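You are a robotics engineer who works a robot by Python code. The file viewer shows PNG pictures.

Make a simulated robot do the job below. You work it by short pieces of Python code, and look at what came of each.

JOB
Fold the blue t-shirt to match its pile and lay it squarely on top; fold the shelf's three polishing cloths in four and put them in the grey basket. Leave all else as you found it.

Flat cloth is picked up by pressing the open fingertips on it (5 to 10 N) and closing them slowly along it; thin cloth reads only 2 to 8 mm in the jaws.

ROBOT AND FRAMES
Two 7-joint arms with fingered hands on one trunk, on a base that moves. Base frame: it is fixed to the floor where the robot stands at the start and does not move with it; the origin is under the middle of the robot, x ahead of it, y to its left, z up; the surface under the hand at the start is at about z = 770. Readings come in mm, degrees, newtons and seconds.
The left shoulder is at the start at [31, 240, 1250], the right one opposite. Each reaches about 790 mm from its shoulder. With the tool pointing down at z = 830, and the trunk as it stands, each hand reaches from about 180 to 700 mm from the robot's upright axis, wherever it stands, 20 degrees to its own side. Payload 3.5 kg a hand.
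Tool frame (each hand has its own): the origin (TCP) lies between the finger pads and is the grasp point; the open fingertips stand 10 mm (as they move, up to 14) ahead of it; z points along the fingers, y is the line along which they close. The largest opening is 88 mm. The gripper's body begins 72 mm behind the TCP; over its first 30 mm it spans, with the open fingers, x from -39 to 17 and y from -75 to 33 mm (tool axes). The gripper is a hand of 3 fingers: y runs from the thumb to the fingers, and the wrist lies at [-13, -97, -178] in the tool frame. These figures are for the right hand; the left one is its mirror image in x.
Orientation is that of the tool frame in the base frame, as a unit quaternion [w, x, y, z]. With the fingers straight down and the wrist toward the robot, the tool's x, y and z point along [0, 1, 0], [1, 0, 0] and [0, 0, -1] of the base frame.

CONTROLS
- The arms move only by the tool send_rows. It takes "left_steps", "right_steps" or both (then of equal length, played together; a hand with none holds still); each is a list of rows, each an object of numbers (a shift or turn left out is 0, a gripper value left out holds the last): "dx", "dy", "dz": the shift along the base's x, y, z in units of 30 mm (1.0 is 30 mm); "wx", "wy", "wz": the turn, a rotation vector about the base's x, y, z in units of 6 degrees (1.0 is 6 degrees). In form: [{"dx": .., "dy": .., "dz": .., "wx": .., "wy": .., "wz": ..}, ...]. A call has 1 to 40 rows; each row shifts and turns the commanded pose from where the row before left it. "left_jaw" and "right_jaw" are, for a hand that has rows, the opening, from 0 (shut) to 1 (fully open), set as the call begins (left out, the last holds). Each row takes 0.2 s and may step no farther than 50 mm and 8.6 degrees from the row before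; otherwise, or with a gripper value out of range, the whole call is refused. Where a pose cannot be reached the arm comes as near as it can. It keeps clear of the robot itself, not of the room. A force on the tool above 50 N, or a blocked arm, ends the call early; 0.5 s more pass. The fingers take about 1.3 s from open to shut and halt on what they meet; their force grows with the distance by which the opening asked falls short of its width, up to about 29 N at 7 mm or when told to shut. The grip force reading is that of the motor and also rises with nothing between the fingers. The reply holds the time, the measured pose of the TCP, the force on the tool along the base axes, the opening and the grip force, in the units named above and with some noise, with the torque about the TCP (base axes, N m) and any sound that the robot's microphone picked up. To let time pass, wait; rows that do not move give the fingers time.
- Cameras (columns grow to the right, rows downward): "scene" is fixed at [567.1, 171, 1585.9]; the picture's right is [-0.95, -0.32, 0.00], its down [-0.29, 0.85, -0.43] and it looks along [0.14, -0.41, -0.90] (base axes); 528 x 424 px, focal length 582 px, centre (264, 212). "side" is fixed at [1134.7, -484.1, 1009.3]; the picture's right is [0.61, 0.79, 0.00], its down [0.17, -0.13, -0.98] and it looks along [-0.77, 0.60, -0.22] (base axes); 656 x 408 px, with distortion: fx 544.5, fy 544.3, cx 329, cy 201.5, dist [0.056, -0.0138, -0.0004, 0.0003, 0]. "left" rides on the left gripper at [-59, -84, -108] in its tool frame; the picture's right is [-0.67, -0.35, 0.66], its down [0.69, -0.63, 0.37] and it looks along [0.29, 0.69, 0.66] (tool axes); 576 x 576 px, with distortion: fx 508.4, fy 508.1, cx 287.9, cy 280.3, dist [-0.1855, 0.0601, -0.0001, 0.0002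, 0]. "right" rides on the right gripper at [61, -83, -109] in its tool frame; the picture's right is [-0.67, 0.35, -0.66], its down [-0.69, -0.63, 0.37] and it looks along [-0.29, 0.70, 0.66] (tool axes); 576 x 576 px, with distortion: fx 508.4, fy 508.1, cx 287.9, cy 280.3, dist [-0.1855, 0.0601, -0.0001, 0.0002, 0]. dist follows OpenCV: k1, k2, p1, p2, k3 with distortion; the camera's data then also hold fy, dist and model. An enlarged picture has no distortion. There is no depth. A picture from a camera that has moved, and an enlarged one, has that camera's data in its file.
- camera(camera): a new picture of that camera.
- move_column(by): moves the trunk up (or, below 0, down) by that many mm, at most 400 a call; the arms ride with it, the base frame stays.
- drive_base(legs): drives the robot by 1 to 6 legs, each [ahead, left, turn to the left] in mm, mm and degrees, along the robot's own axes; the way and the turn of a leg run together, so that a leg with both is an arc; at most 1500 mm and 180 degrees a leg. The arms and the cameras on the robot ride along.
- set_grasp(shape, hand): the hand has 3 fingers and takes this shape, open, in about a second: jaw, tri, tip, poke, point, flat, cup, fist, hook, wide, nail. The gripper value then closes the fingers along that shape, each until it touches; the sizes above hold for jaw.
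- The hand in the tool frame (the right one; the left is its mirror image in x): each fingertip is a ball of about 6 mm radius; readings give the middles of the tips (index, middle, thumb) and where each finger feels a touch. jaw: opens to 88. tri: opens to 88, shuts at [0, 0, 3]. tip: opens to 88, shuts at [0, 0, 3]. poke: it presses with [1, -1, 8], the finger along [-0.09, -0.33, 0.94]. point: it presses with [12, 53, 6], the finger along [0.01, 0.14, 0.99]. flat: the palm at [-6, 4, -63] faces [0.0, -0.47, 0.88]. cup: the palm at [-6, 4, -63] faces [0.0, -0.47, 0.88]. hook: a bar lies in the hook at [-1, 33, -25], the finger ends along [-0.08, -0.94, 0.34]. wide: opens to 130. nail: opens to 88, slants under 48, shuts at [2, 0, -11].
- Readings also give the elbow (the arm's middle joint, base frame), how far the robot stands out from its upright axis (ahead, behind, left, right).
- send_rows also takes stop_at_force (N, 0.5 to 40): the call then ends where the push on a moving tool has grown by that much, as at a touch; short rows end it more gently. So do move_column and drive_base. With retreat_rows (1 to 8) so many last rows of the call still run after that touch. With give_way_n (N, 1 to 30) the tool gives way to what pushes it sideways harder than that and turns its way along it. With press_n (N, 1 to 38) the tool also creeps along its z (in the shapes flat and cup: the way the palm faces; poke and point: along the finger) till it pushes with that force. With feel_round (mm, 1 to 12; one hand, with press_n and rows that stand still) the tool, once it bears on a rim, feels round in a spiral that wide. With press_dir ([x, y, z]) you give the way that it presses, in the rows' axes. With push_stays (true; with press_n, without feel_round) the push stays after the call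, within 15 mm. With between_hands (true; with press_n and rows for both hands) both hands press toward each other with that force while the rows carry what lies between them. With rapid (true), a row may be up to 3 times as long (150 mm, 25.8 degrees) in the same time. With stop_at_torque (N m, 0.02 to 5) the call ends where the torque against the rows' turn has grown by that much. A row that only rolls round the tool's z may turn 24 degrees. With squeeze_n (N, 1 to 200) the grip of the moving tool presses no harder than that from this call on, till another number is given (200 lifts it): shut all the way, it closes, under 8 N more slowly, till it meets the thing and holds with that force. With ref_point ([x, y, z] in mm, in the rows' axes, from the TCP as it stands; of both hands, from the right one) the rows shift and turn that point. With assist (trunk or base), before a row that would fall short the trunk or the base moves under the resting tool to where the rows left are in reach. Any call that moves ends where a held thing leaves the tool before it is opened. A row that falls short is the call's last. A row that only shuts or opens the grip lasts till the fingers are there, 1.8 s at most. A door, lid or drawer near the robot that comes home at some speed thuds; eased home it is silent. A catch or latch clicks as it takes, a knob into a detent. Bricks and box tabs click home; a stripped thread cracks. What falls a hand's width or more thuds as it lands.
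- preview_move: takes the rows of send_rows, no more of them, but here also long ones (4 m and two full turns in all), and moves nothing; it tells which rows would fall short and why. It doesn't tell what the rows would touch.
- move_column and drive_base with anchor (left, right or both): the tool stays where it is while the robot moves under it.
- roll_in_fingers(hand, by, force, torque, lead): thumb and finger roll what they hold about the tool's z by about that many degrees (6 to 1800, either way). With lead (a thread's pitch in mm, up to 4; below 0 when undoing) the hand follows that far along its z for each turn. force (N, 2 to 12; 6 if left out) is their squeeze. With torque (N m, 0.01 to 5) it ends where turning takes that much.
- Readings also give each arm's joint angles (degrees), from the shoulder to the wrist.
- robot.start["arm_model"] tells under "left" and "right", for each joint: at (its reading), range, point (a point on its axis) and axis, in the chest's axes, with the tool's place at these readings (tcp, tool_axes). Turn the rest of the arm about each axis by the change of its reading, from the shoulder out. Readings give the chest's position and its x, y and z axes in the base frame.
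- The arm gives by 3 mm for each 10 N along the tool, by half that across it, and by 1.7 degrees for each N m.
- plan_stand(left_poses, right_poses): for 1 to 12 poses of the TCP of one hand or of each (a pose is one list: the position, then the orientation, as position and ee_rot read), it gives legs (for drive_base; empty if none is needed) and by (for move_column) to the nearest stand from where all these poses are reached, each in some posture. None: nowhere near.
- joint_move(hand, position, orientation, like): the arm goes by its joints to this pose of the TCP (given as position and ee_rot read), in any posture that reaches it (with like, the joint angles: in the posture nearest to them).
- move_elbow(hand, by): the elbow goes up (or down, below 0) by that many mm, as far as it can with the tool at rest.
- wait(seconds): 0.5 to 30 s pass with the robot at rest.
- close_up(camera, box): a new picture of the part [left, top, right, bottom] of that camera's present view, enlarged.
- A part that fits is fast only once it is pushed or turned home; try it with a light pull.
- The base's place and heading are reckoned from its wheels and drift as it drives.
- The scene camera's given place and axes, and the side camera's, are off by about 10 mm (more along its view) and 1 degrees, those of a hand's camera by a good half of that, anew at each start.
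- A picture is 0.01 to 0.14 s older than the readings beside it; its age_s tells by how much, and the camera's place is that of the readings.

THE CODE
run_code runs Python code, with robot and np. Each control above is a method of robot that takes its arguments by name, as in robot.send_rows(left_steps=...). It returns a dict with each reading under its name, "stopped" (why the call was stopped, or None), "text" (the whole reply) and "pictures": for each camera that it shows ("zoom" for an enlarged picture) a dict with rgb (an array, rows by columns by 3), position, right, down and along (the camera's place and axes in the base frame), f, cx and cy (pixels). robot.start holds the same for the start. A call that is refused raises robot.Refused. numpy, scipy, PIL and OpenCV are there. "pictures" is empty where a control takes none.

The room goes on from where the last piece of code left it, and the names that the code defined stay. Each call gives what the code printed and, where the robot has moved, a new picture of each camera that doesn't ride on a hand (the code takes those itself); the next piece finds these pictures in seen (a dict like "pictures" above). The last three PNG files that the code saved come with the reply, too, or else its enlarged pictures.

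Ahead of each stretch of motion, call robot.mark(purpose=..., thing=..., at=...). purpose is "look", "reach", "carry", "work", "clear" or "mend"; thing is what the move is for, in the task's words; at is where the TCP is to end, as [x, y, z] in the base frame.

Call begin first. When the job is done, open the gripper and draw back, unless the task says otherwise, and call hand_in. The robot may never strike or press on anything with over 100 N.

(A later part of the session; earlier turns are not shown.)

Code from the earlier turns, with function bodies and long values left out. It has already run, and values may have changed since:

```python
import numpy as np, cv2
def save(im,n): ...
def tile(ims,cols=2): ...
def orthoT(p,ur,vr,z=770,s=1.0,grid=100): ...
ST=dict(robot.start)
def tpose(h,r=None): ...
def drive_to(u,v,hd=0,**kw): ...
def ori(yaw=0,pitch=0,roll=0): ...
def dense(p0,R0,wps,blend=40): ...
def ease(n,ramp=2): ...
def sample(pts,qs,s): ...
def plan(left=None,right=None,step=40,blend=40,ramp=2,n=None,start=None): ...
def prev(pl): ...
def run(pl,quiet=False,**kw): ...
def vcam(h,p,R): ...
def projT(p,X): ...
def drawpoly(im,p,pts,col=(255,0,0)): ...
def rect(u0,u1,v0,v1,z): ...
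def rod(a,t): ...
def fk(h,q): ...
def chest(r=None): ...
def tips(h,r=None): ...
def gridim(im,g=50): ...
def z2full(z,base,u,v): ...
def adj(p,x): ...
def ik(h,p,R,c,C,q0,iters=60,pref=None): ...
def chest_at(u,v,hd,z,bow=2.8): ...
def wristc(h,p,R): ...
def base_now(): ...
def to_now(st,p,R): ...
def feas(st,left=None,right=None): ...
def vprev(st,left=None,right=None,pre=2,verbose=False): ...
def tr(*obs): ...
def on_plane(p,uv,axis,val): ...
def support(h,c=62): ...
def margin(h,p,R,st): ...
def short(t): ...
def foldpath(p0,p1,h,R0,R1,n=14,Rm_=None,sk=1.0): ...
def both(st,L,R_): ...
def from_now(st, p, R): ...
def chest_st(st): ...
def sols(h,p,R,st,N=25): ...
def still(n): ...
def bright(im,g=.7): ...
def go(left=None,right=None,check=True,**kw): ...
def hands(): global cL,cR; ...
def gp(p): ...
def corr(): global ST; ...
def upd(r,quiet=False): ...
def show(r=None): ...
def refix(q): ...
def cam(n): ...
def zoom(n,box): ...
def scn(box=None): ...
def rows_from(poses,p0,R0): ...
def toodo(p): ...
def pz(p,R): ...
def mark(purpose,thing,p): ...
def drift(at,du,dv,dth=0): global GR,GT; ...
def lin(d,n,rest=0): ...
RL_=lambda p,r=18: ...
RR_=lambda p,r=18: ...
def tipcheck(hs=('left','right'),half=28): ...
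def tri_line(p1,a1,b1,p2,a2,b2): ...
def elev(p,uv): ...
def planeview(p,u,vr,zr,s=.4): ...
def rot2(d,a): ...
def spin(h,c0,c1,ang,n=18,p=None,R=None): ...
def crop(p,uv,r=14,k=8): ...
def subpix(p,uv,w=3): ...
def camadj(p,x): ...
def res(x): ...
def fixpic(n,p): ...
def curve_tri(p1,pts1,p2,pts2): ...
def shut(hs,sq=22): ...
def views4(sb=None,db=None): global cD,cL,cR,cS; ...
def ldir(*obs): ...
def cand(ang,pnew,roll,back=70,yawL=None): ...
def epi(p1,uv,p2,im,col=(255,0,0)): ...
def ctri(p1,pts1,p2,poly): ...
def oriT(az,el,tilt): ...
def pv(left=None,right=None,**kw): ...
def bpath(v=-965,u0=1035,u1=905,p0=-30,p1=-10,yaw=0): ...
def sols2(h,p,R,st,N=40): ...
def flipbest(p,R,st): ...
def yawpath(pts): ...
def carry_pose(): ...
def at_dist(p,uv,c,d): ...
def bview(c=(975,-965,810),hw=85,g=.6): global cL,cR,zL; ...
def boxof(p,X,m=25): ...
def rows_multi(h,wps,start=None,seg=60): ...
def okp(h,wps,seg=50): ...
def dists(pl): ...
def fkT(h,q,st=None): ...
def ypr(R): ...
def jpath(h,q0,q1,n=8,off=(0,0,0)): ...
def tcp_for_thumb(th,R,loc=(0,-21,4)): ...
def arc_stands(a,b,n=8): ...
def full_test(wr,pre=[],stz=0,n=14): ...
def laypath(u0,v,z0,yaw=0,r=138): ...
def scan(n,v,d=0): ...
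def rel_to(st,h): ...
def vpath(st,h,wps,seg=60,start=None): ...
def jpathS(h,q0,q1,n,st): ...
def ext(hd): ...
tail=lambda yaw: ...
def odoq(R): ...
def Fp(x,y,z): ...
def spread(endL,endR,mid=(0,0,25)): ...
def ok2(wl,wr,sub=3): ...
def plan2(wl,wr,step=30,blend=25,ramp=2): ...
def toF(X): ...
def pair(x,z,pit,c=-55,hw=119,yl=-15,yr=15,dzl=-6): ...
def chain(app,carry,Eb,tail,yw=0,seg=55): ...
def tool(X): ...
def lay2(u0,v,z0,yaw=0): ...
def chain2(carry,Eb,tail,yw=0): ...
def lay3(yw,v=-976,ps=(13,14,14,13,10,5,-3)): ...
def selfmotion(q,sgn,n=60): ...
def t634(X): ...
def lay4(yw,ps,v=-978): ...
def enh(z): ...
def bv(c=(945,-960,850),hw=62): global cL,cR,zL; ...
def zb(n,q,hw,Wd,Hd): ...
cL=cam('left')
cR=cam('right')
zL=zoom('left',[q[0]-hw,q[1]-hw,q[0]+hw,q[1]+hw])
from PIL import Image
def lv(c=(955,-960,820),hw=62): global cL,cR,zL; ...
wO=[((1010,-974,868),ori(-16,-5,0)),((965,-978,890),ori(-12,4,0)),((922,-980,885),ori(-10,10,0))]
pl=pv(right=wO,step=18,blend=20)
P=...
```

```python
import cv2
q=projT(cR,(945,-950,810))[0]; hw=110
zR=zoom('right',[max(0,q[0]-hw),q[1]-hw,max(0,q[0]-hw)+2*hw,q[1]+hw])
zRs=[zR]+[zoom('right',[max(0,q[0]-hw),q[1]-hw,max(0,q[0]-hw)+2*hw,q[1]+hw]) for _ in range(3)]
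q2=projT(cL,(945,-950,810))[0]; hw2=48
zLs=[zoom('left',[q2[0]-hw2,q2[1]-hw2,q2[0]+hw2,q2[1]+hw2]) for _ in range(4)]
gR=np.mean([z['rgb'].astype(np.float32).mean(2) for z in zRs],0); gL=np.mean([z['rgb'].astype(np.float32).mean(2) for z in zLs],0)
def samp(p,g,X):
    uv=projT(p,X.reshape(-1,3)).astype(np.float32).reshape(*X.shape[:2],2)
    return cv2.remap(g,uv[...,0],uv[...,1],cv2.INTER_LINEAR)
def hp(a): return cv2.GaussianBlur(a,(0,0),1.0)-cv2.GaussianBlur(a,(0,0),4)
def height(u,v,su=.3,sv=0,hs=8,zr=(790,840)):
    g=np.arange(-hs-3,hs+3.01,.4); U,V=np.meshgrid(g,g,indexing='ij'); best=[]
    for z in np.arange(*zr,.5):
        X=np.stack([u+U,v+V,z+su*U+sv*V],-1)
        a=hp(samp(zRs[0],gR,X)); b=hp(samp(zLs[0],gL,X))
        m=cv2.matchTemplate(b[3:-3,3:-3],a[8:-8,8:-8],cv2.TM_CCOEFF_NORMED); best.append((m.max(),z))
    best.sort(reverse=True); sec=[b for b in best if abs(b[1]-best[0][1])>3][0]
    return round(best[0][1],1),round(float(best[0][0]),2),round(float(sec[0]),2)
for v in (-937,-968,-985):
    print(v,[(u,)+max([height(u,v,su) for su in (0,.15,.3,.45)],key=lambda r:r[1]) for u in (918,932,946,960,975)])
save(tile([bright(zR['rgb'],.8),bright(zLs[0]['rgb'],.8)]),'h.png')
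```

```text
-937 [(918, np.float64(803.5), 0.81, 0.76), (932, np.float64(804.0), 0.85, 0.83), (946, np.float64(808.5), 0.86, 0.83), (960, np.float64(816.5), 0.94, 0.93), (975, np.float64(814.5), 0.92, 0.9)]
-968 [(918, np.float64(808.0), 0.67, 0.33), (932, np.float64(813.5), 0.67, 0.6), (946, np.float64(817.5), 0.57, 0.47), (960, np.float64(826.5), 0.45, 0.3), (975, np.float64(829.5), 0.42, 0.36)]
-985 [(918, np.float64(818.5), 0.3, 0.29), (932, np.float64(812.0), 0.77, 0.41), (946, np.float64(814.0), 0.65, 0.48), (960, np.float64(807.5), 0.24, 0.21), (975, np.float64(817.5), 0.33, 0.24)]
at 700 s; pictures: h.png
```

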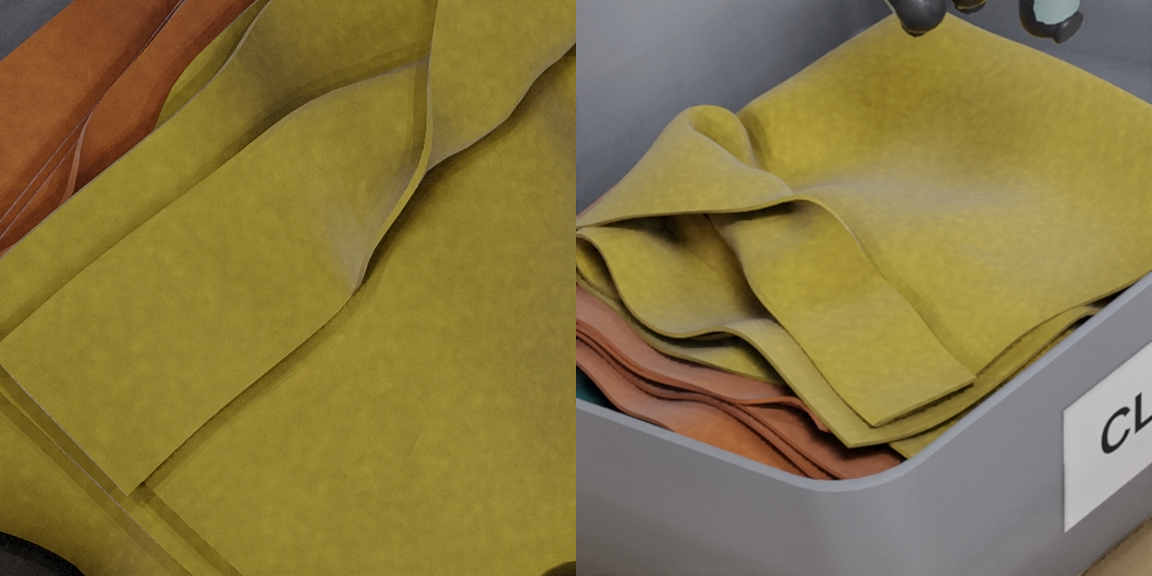

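```python
print('bottom corner',[on_plane(cR,(0,396),2,z).round(0).tolist() for z in (778,785,792)])
print('top right hem corner',[on_plane(cR,(250,530),2,z).round(0).tolist() for z in (785,795,805)])
Rs=ori(-28,-27,0)
th=np.array([0,-16.5,2]); ix=np.array([5,15.5,3]); md=np.array([-10,15.5,2])
def tcp_for(thp): return np.array(thp,float)-Rs.apply(th)
s0=tcp_for((922,-944,805.5)); s1=tcp_for((930,-920,808)); s2=tcp_for((940,-888,808))
for s in (s0,s1,s2): print(s.round(1),'idx',(s+Rs.apply(ix)).round(1),'mid',(s+Rs.apply(md)).round(1),'body',[(s+Rs.apply(b)).round(0).tolist() for b in ([17,-75,-72],[-39,-75,-72],[17,-75,-102],[61,-83,-109])])
wS=[(s0+[-3,-4,35],Rs),(s0,Rs),(s1,Rs),(s2,Rs),(s2+[-5,5,50],Rs)]
print(okp('right',wS))
```

```text
bottom corner [[895.0, -924.0, 778.0], [894.0, -923.0, 785.0], [894.0, -923.0, 792.0]]
top right hem corner [[891.0, -1049.0, 785.0], [890.0, -1042.0, 795.0], [890.0, -1036.0, 805.0]]
[ 934.2 -950.5  814.8] idx [ 949.9 -953.2  819.1] mid [ 942.5 -966.2  820. ] body [[854.0, -889.0, 845.0], [828.0, -938.0, 845.0], [842.0, -882.0, 872.0], [854.0, -839.0, 874.0]]
[ 942.2 -926.5  817.3] idx [ 957.9 -929.2  821.6] mid [ 950.5 -942.2  822.5] body [[862.0, -865.0, 847.0], [836.0, -914.0, 847.0], [850.0, -858.0, 874.0], [862.0, -815.0, 877.0]]
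[ 952.2 -894.5  817.3] idx [ 967.9 -897.2  821.6] mid [ 960.5 -910.2  822.5] body [[872.0, -833.0, 847.0], [846.0, -882.0, 847.0], [860.0, -826.0, 874.0], [872.0, -783.0, 877.0]]
(False, 'right hand would fall short: row 5 (row 5: joint 7 at its end (1 is at the shoulder); short by 3.0 mm and 1.0 degrees; another posture of the arm reaches the last pose; with assist the robot looks for a place from which the rows are in reach)')
at 700 s; pictures: scene, side
```

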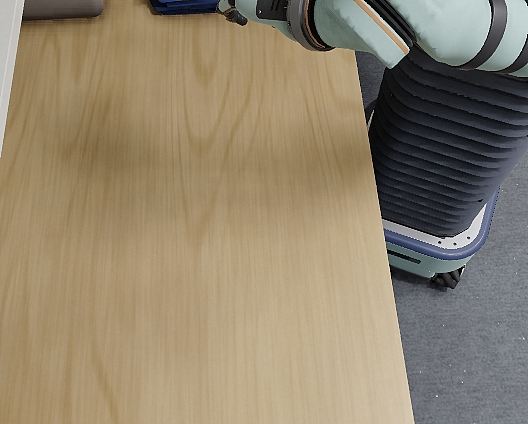

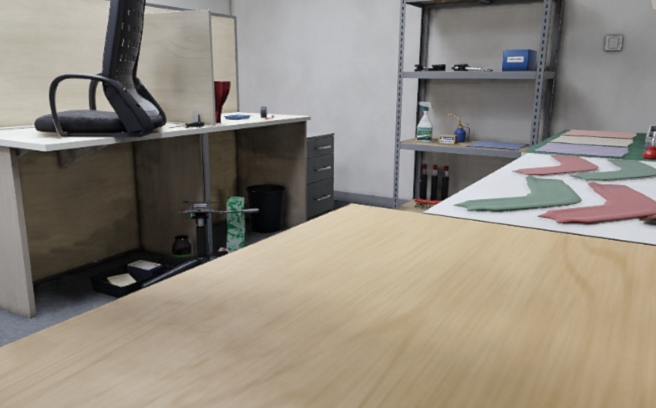

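```python
Rs=ori(-15,-12,-8)
th=np.array([0,-10,3]); ix=np.array([5,9.5,3]); md=np.array([-9.5,9.5,3])
s0=tcp_for((921,-937.5,805)); s1=tcp_for((926,-920,807)); s2=tcp_for((933,-897,808))
for s in (s0,s1,s2): print(s.round(1),'idx',(s+Rs.apply(ix)).round(1),'mid',(s+Rs.apply(md)).round(1),'body',[(s+Rs.apply(b)).round(0).tolist() for b in ([17,-75,-72],[-39,-75,-72],[17,-75,-102],[61,-83,-109])])
wS=[(s0+[-2,-6,28],Rs),(s0,Rs),(s1,Rs),(s2,Rs),(s2+[-5,5,50],Rs)]
print(okp('right',wS))
```

```text
[ 930.  -939.5  810. ] idx [ 940.8 -937.7  808.4] mid [ 936.7 -951.5  810.3] body [[852.0, -891.0, 862.0], [836.0, -944.0, 869.0], [847.0, -885.0, 891.0], [851.0, -840.0, 890.0]]
[ 935. -922.  812.] idx [ 945.8 -920.2  810.4] mid [ 941.7 -934.   812.3] body [[857.0, -873.0, 864.0], [841.0, -926.0, 871.0], [852.0, -868.0, 893.0], [856.0, -823.0, 892.0]]
[ 942. -899.  813.] idx [ 952.8 -897.2  811.4] mid [ 948.7 -911.   813.3] body [[864.0, -850.0, 865.0], [848.0, -903.0, 872.0], [859.0, -845.0, 894.0], [863.0, -800.0, 893.0]]
(True, 'every row is in reach')
at 700 s; pictures: scene, side
```

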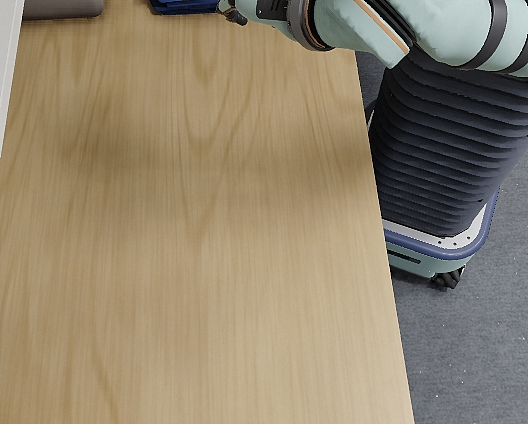

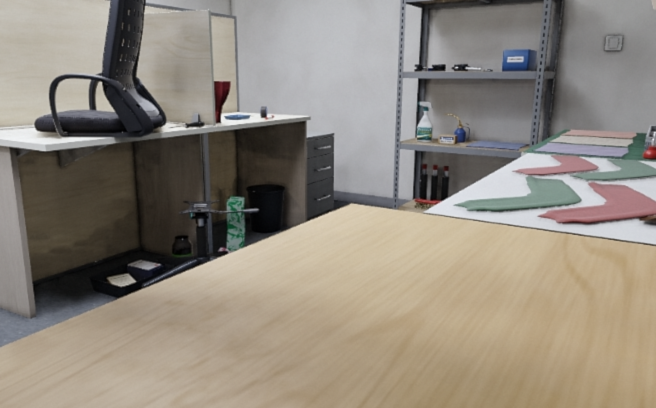

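```python
mark('mend','yellow polishing cloth',s2)
pl=pv(right=[(s0+[-2,-4,24],Rs),(s0+[0,0,1],Rs)],step=14,blend=12)
if pl: run(pl,right_jaw=.07)
print(tips('right').round(1))
lv((940,-940,815),50)
```

```text
14 rows: every row is in reach
t 703.6 stopped: None
  left p [ 568.1 -518.8 1109.6] ypr [-14.7 -11.8 -27.7] F [-0.1 -2.4 -0.1] w 23.1 gf 0.1 elb [ 196. -445. 1155.] q [101, -4, -39, 44, 125, -83, 11]
  right p [ 930.  -940.   811.1] ypr [-15.2 -12.2  -7.8] F [2.3 0.6 0. ] w 6.4 gf 0.1 elb [ 661. -932. 1216.] q [38, 110, -101, 90, 39, -41, 148]
  base [ 144. -794.] 66.6 chest [ 151. -780. 1144.] trav [-220.0, 234.0]
  >> stops so far: 1
[[ 941.1 -938.5  808.6]
 [ 936.1 -952.1  811.3]
 [ 921.6 -938.1  806.7]]
at 704 s; pictures: scene, side, a.png, b.png
```

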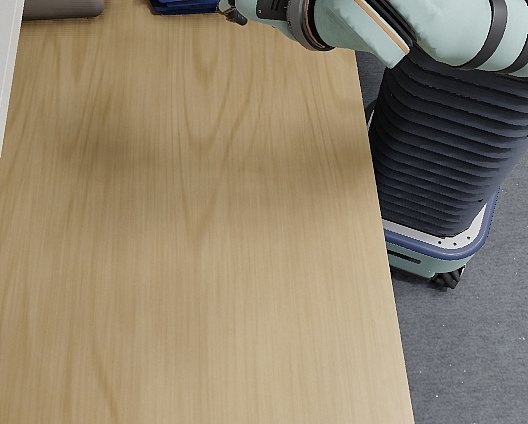

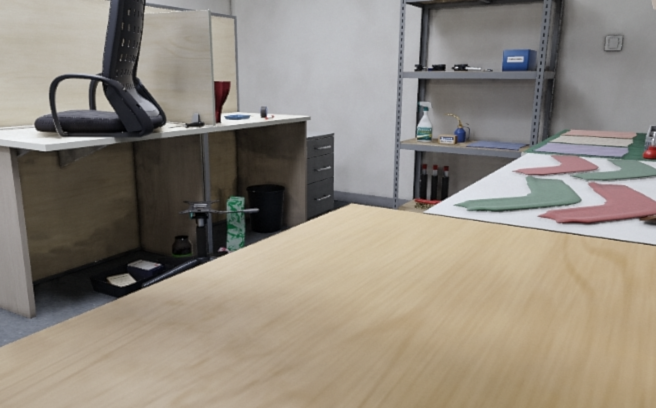

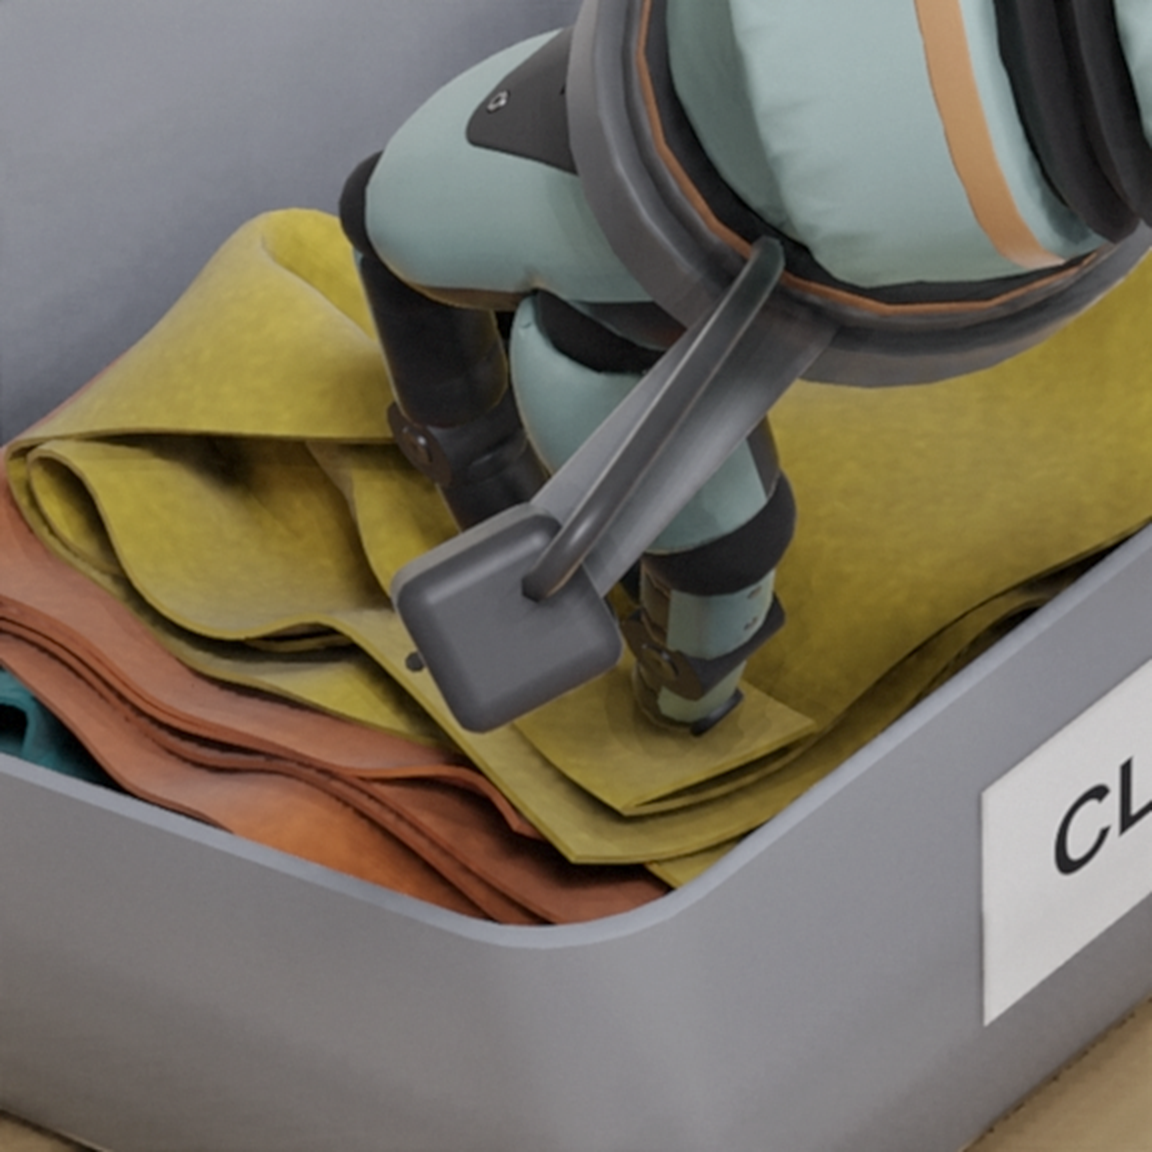

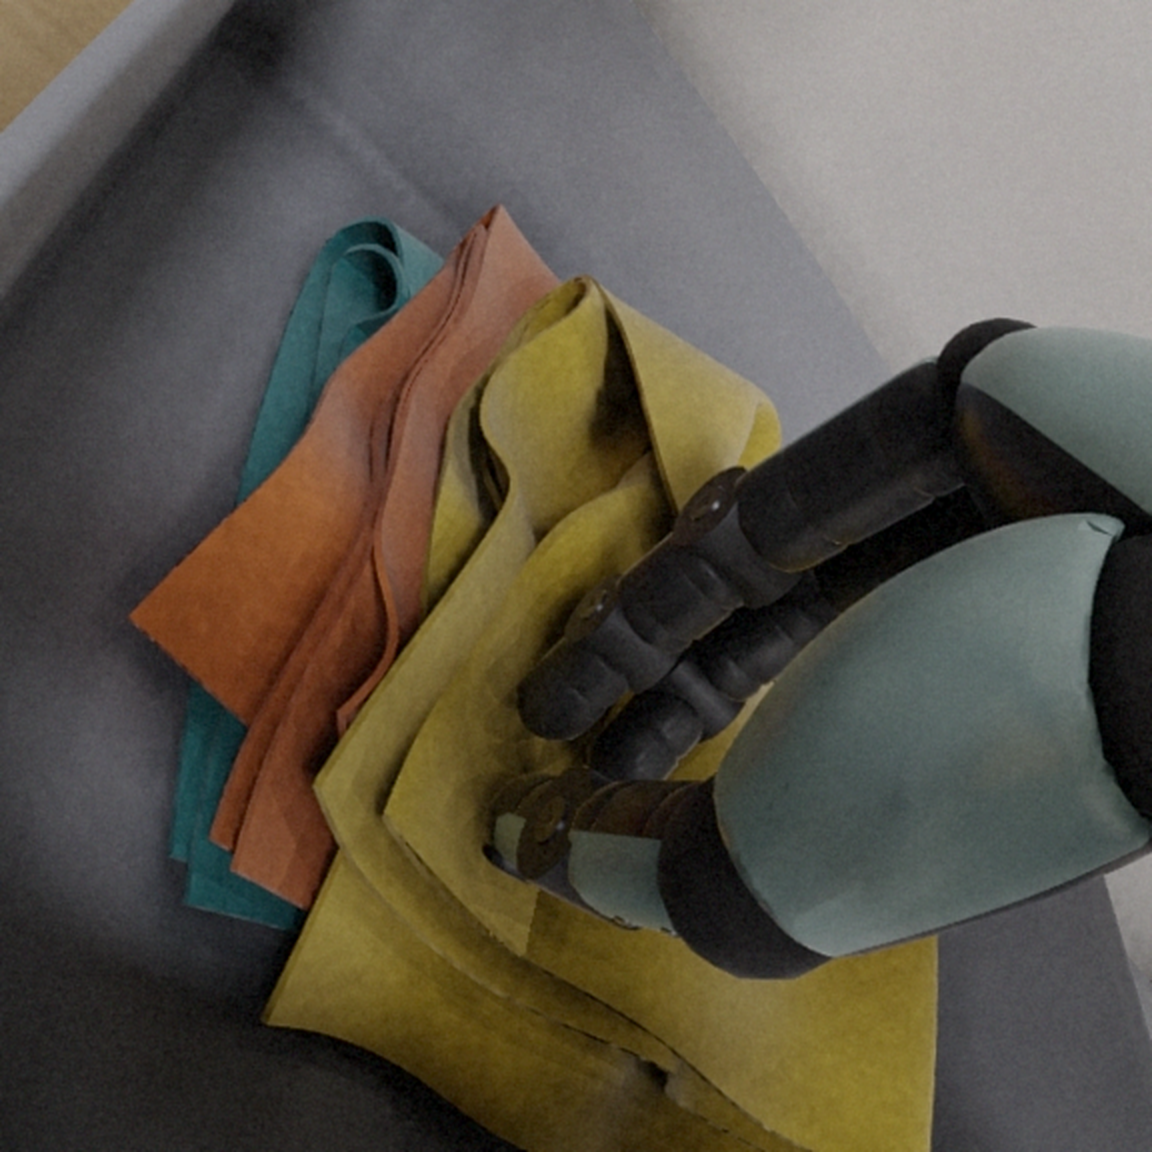

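```python
Rs2=ori(-12,-10,-6)
pl=pv(right=[(s1+[0,0,-1],Rs2)],step=5,blend=5)
if pl: run(pl)
print(tips('right').round(1))
lv((940,-940,815),50)
```

```text
8 rows: every row is in reach
t 705.5 stopped: None
  left p [ 568.2 -518.6 1109.5] ypr [-14.7 -11.8 -27.7] F [ 1.2 -1.8 -0.8] w 23.1 gf 0.0 elb [ 196. -445. 1155.] q [101, -4, -39, 44, 125, -83, 11]
  right p [ 935.1 -921.4  810.9] ypr [-11.9 -10.   -6.4] F [ 1.8 -0.2 -1.5] w 6.4 gf 0.0 elb [ 662. -932. 1216.] q [38, 110, -100, 89, 38, -36, 144]
  base [ 144. -794.] 66.6 chest [ 151. -780. 1144.] trav [-220.0, 234.0]
  >> stops so far: 1
[[ 945.9 -919.1  808.1]
 [ 942.  -933.1  810.5]
 [ 926.5 -919.9  806.8]]
at 706 s; pictures: scene, side, a.png, b.png
```

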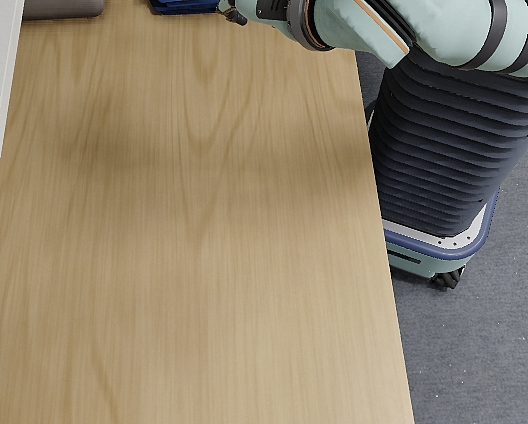

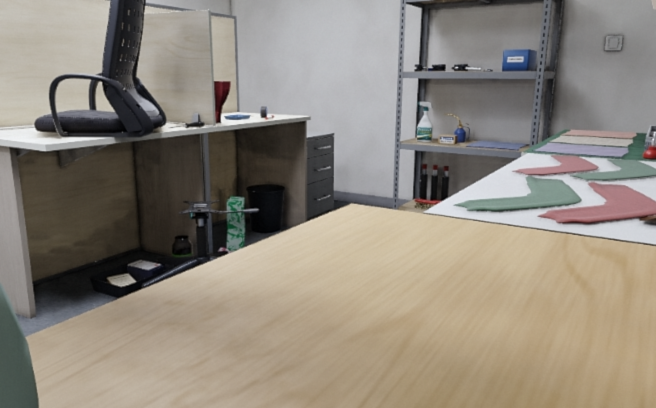

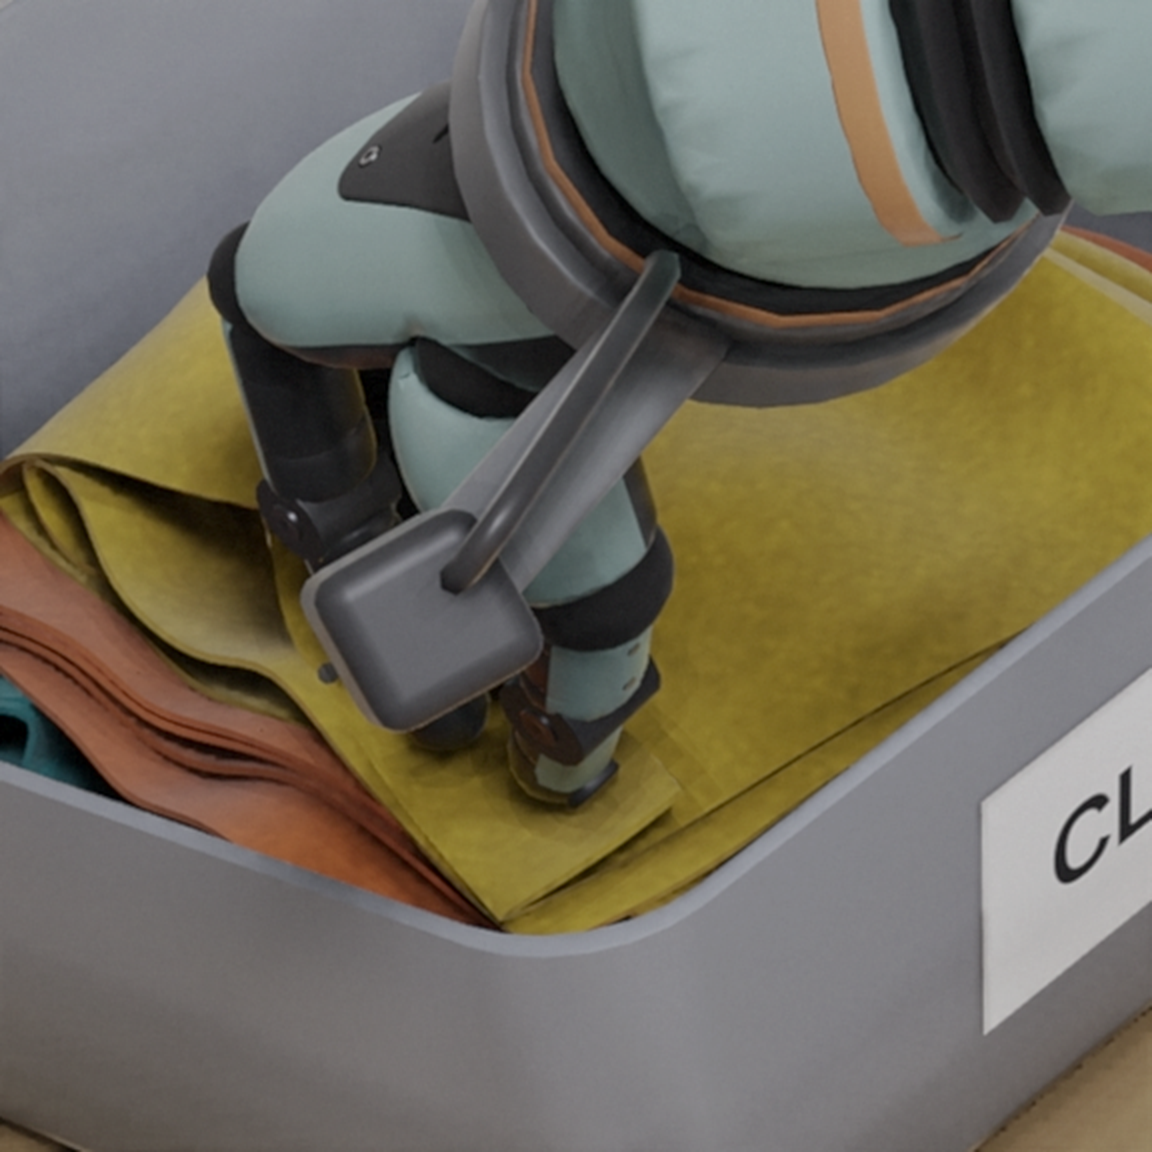

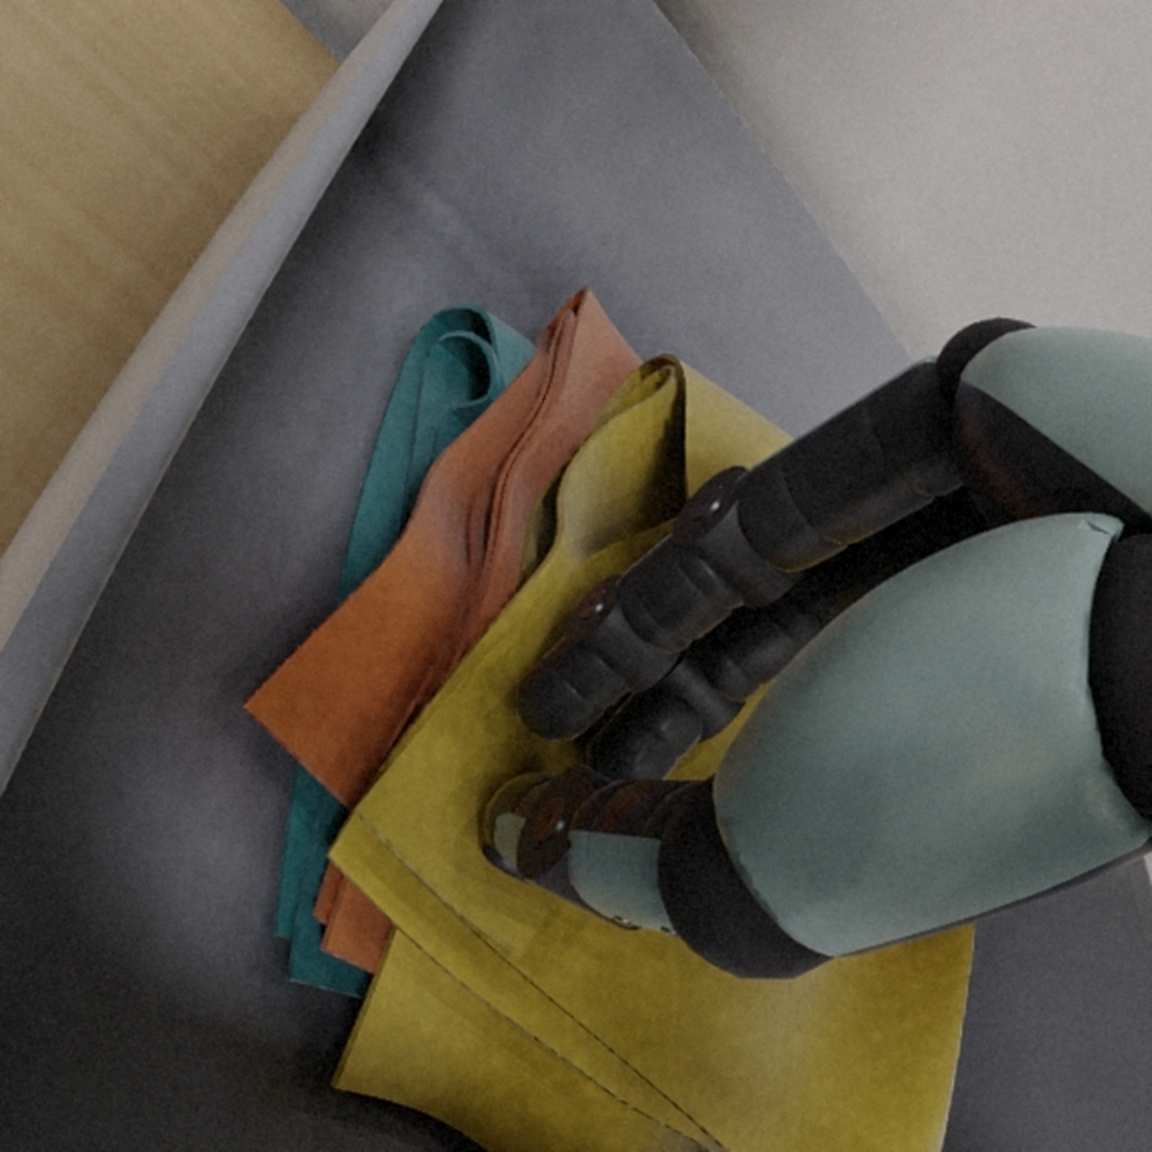

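```python
s3=np.array([919.,-942.,808.5])
pl=pv(right=[(s3,Rs2)],step=5,blend=5)
if pl:
    mark('mend','yellow polishing cloth',s3); run(pl)
print(tips('right').round(1))
lv((940,-940,815),50)
```

```text
8 rows: every row is in reach
t 707.5 stopped: None
  left p [ 568.2 -518.7 1109.5] ypr [-14.7 -11.8 -27.7] F [ 0.  -1.8 -0.6] w 23.1 gf 0.0 elb [ 196. -445. 1155.] q [101, -4, -39, 44, 125, -83, 11]
  right p [ 918.7 -942.3  808.3] ypr [-11.9  -9.8  -5.8] F [ 0.6  1.7 -1.6] w 6.4 gf 0.1 elb [ 657. -936. 1223.] q [35, 112, -102, 92, 29, -35, 154]
  base [ 144. -794.] 66.6 chest [ 151. -780. 1144.] trav [-220.0, 234.0]
  >> stops so far: 1
[[ 929.5 -940.   805.5]
 [ 925.6 -954.   807.7]
 [ 910.1 -940.8  804.3]]
at 708 s; pictures: scene, side, a.png, b.png
```

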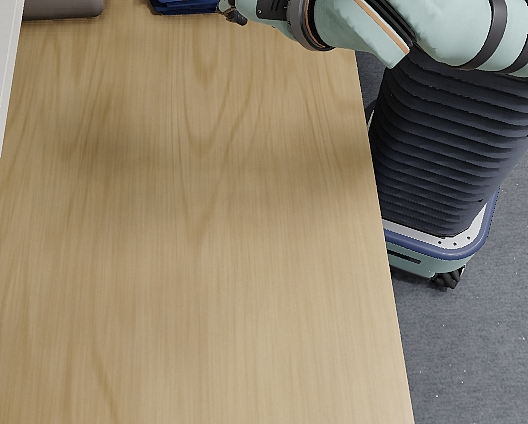

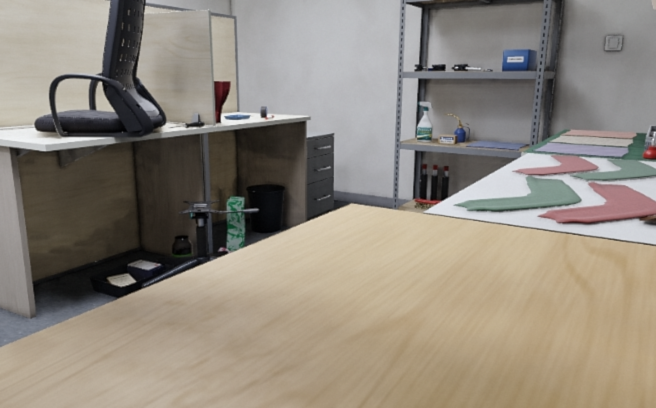

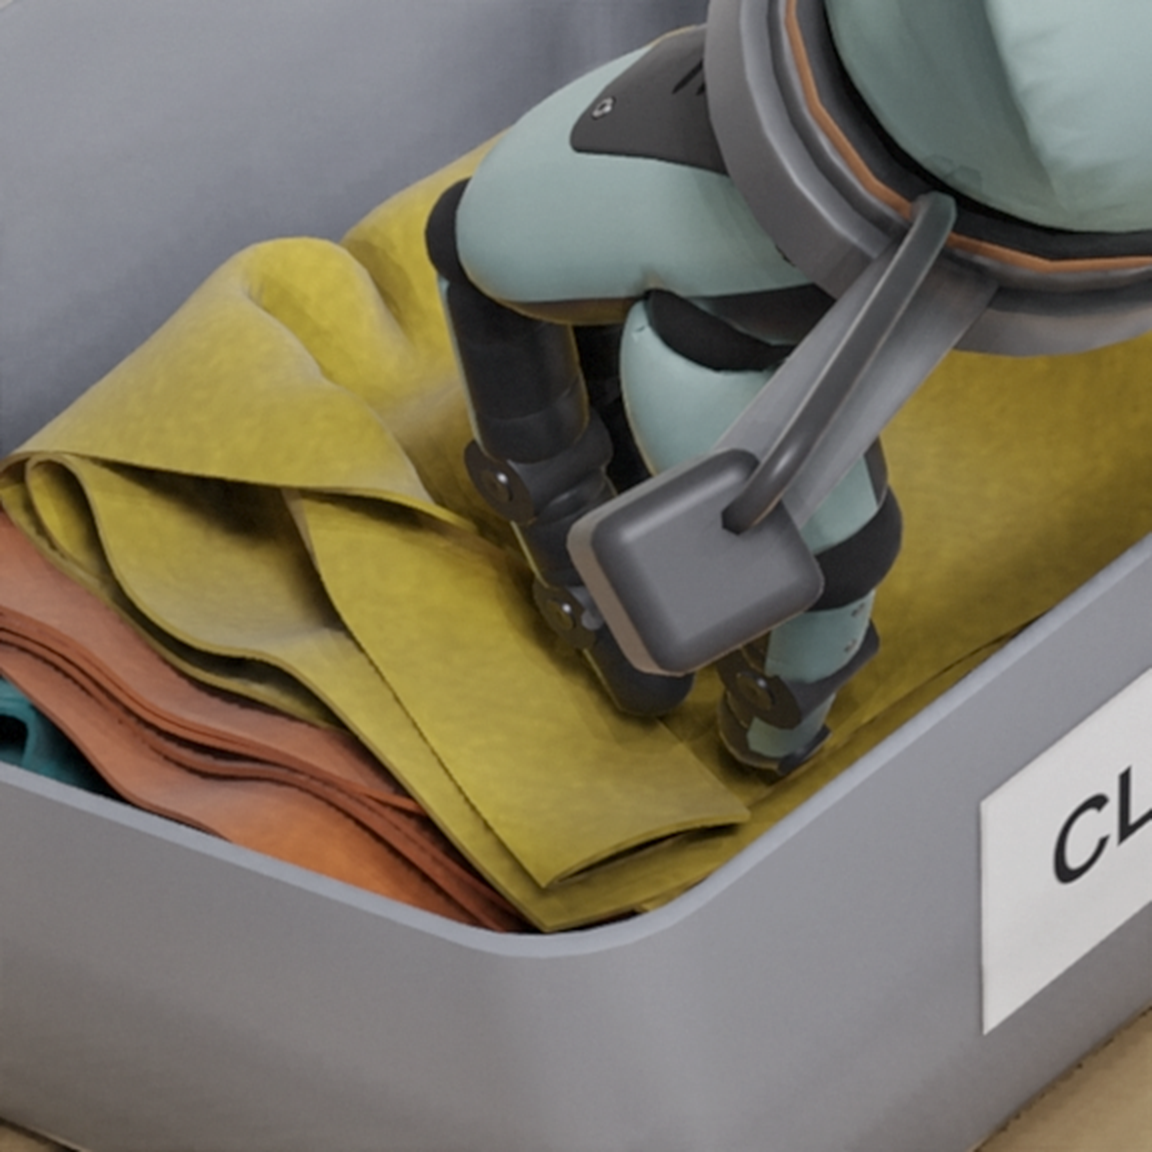

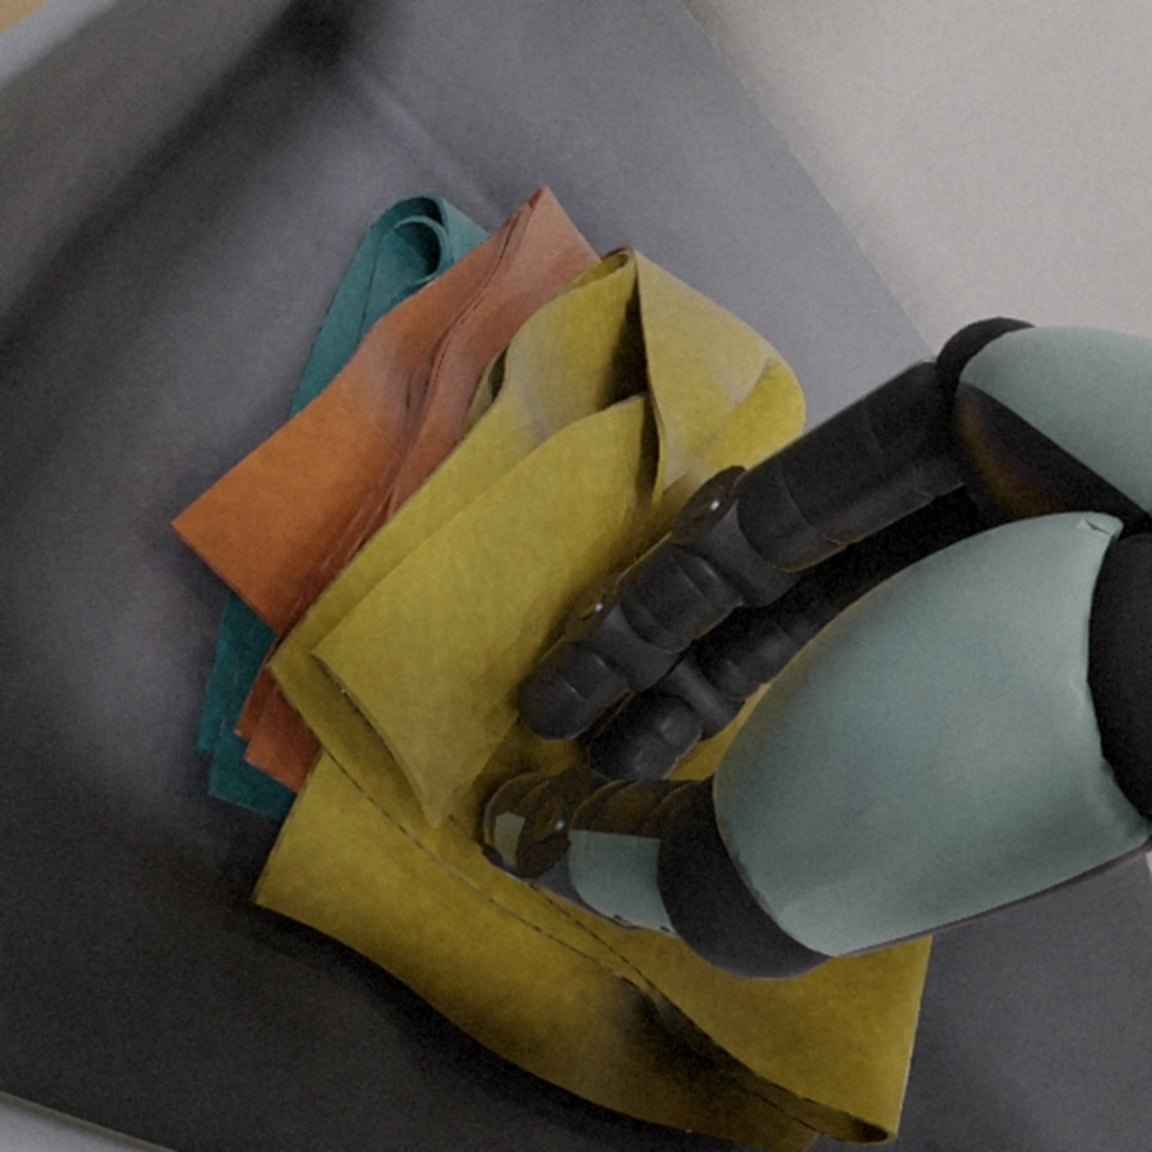

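```python
P={'B':((750,818),(437,827)),'hemfold':((545,888),(312,653)),'D':((545,930),(270,668)),'ridgeL':((15,460),(630,248)),'foldfar':((300,492),(645,395))}
for n,(a,b) in P.items():
    print(n,tr((zL,a[0]/2,a[1]/2),(cR,b[0]/2,b[1]/2)))
ctri(zL,np.array([(720,785),(690,752),(660,722)])/2,cR,np.array([(437,827),(480,770),(520,722)])/2)
ctri(zL,np.array([(200,475),(300,487),(380,492),(430,505),(465,522)])/2,cR,np.array([(635,260),(648,380),(662,440),(660,490),(650,530)])/2)
ctri(zL,np.array([(500,835),(450,765),(400,695),(340,615)])/2,cR,np.array([(312,653),(380,585),(460,510),(540,445),(645,395)])/2)
print('A',on_plane(cR,(126,450),2,785).round(0))
q=projT(cL,(935,-935,808))[0]; hw=48
z2=zoom('left',[q[0]-hw,q[1]-hw,q[0]+hw,q[1]+hw]); z3=zoom('right',[170,170,400,400+40])
save(np.array(Image.fromarray(bright(z3['rgb'],.65)).resize((1000,int(1000*z3['rgb'].shape[0]/z3['rgb'].shape[1])),Image.LANCZOS)),'b.png')
```

```text
B (array([ 910.3, -935.9,  791.1]), array([1., 1.]))
hemfold (array([ 915.4, -904.9,  798.8]), array([0.9, 0.9]))
D (array([ 914.4, -903. ,  793.5]), array([0.6, 0.6]))
ridgeL (array([1036. , -932.1,  817. ]), array([0.1, 0.1]))
foldfar (array([ 980.2, -933.9,  823.7]), array([1., 1.]))
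[360.  392.5] [ 895.6 -918.   812.6] 0.3 [218. 414.]
[345. 376.] [ 889.8 -908.9  825.4] 0.0 [227. 402.]
[330. 361.] [ 901.  -915.7  822.2] 0.0 [249. 374.]
[100.  237.5] [1015.4 -947.5  810.7] 0.0 [323. 184.]
[150.  243.5] [ 992.1 -945.1  816.1] 0.0 [328. 209.]
[190. 246.] [1019.2 -982.8  786. ] 0.0 [327. 257.]
[215.  252.5] [ 986.9 -962.   803.6] 0.8 [326. 261.]
[232.5 261. ] [ 949.7 -933.8  827.1] 0.9 [328. 255.]
[250.  417.5] [ 921.2 -905.3  804.7] 0.0 [179. 304.]
[225.  382.5] [ 931.  -908.1  810.9] 0.0 [213. 271.]
[200.  347.5] [ 942.6 -912.2  815.9] 0.0 [246. 242.]
[170.  307.5] [ 962.3 -921.9  816.9] 0.1 [280. 218.]
A [ 892. -915.  785.]
at 708 s; pictures: b.png
```

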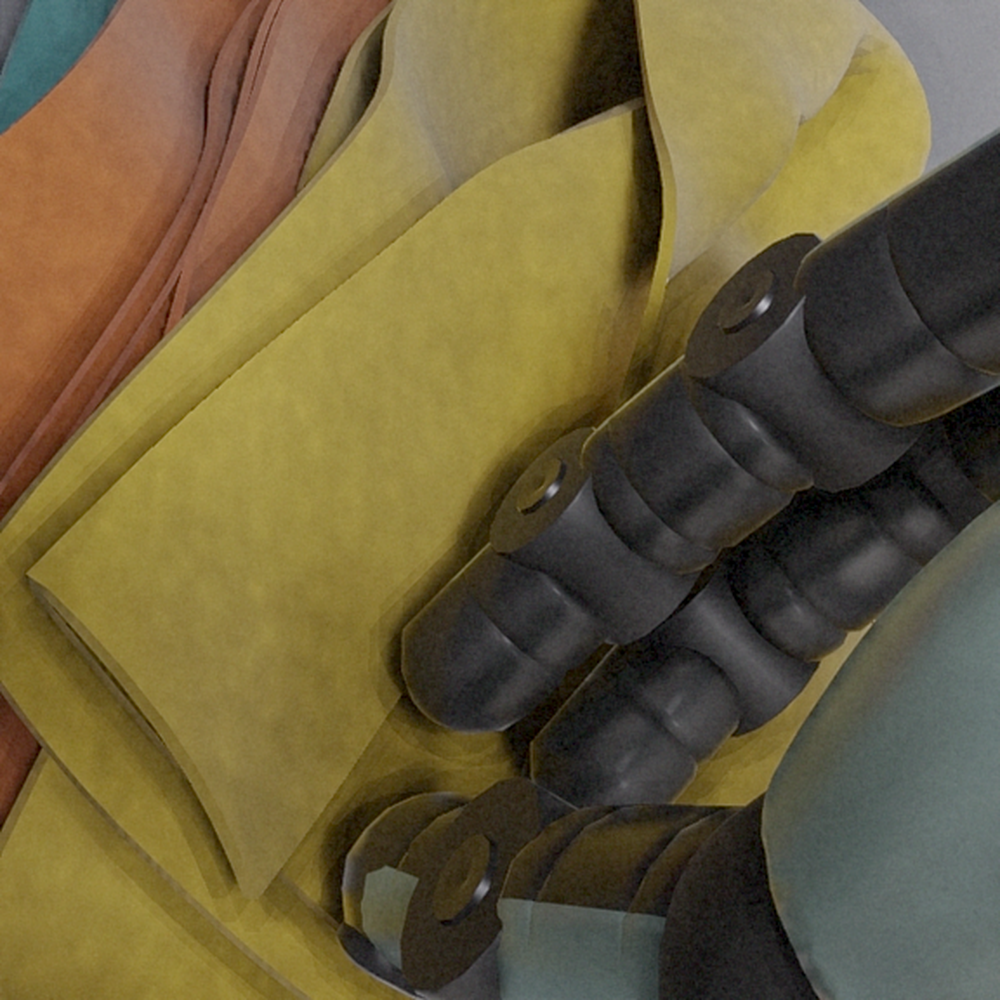

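```python
wO=[((921,-943,835),ori(-12,-7,-5)),((925,-955,885),ori(-10,8,0))]
print(okp('right',wO))
pl=pv(right=wO,step=14,blend=12)
if pl:
    mark('clear','yellow polishing cloth',wO[-1][0]); run(pl)
lv()
```

```text
(True, 'every row is in reach')
11 rows: every row is in reach
t 710.0 stopped: None
  left p [ 568.1 -518.7 1109.5] ypr [-14.7 -11.8 -27.7] F [ 1.  -1.5  1.4] w 23.1 gf 0.0 elb [ 196. -445. 1155.] q [101, -4, -39, 44, 125, -83, 11]
  right p [ 925.2 -955.2  885.6] ypr [-10.2   7.6   0. ] F [-0.2 -0.9 -0.9] w 6.4 gf 0.2 elb [ 632. -954. 1267.] q [40, 122, -102, 82, 132, -19, 40]
  base [ 144. -794.] 66.6 chest [ 151. -780. 1144.] trav [-220.0, 234.0]
  >> stops so far: 1
at 710 s; pictures: scene, side, a.png, b.png
```

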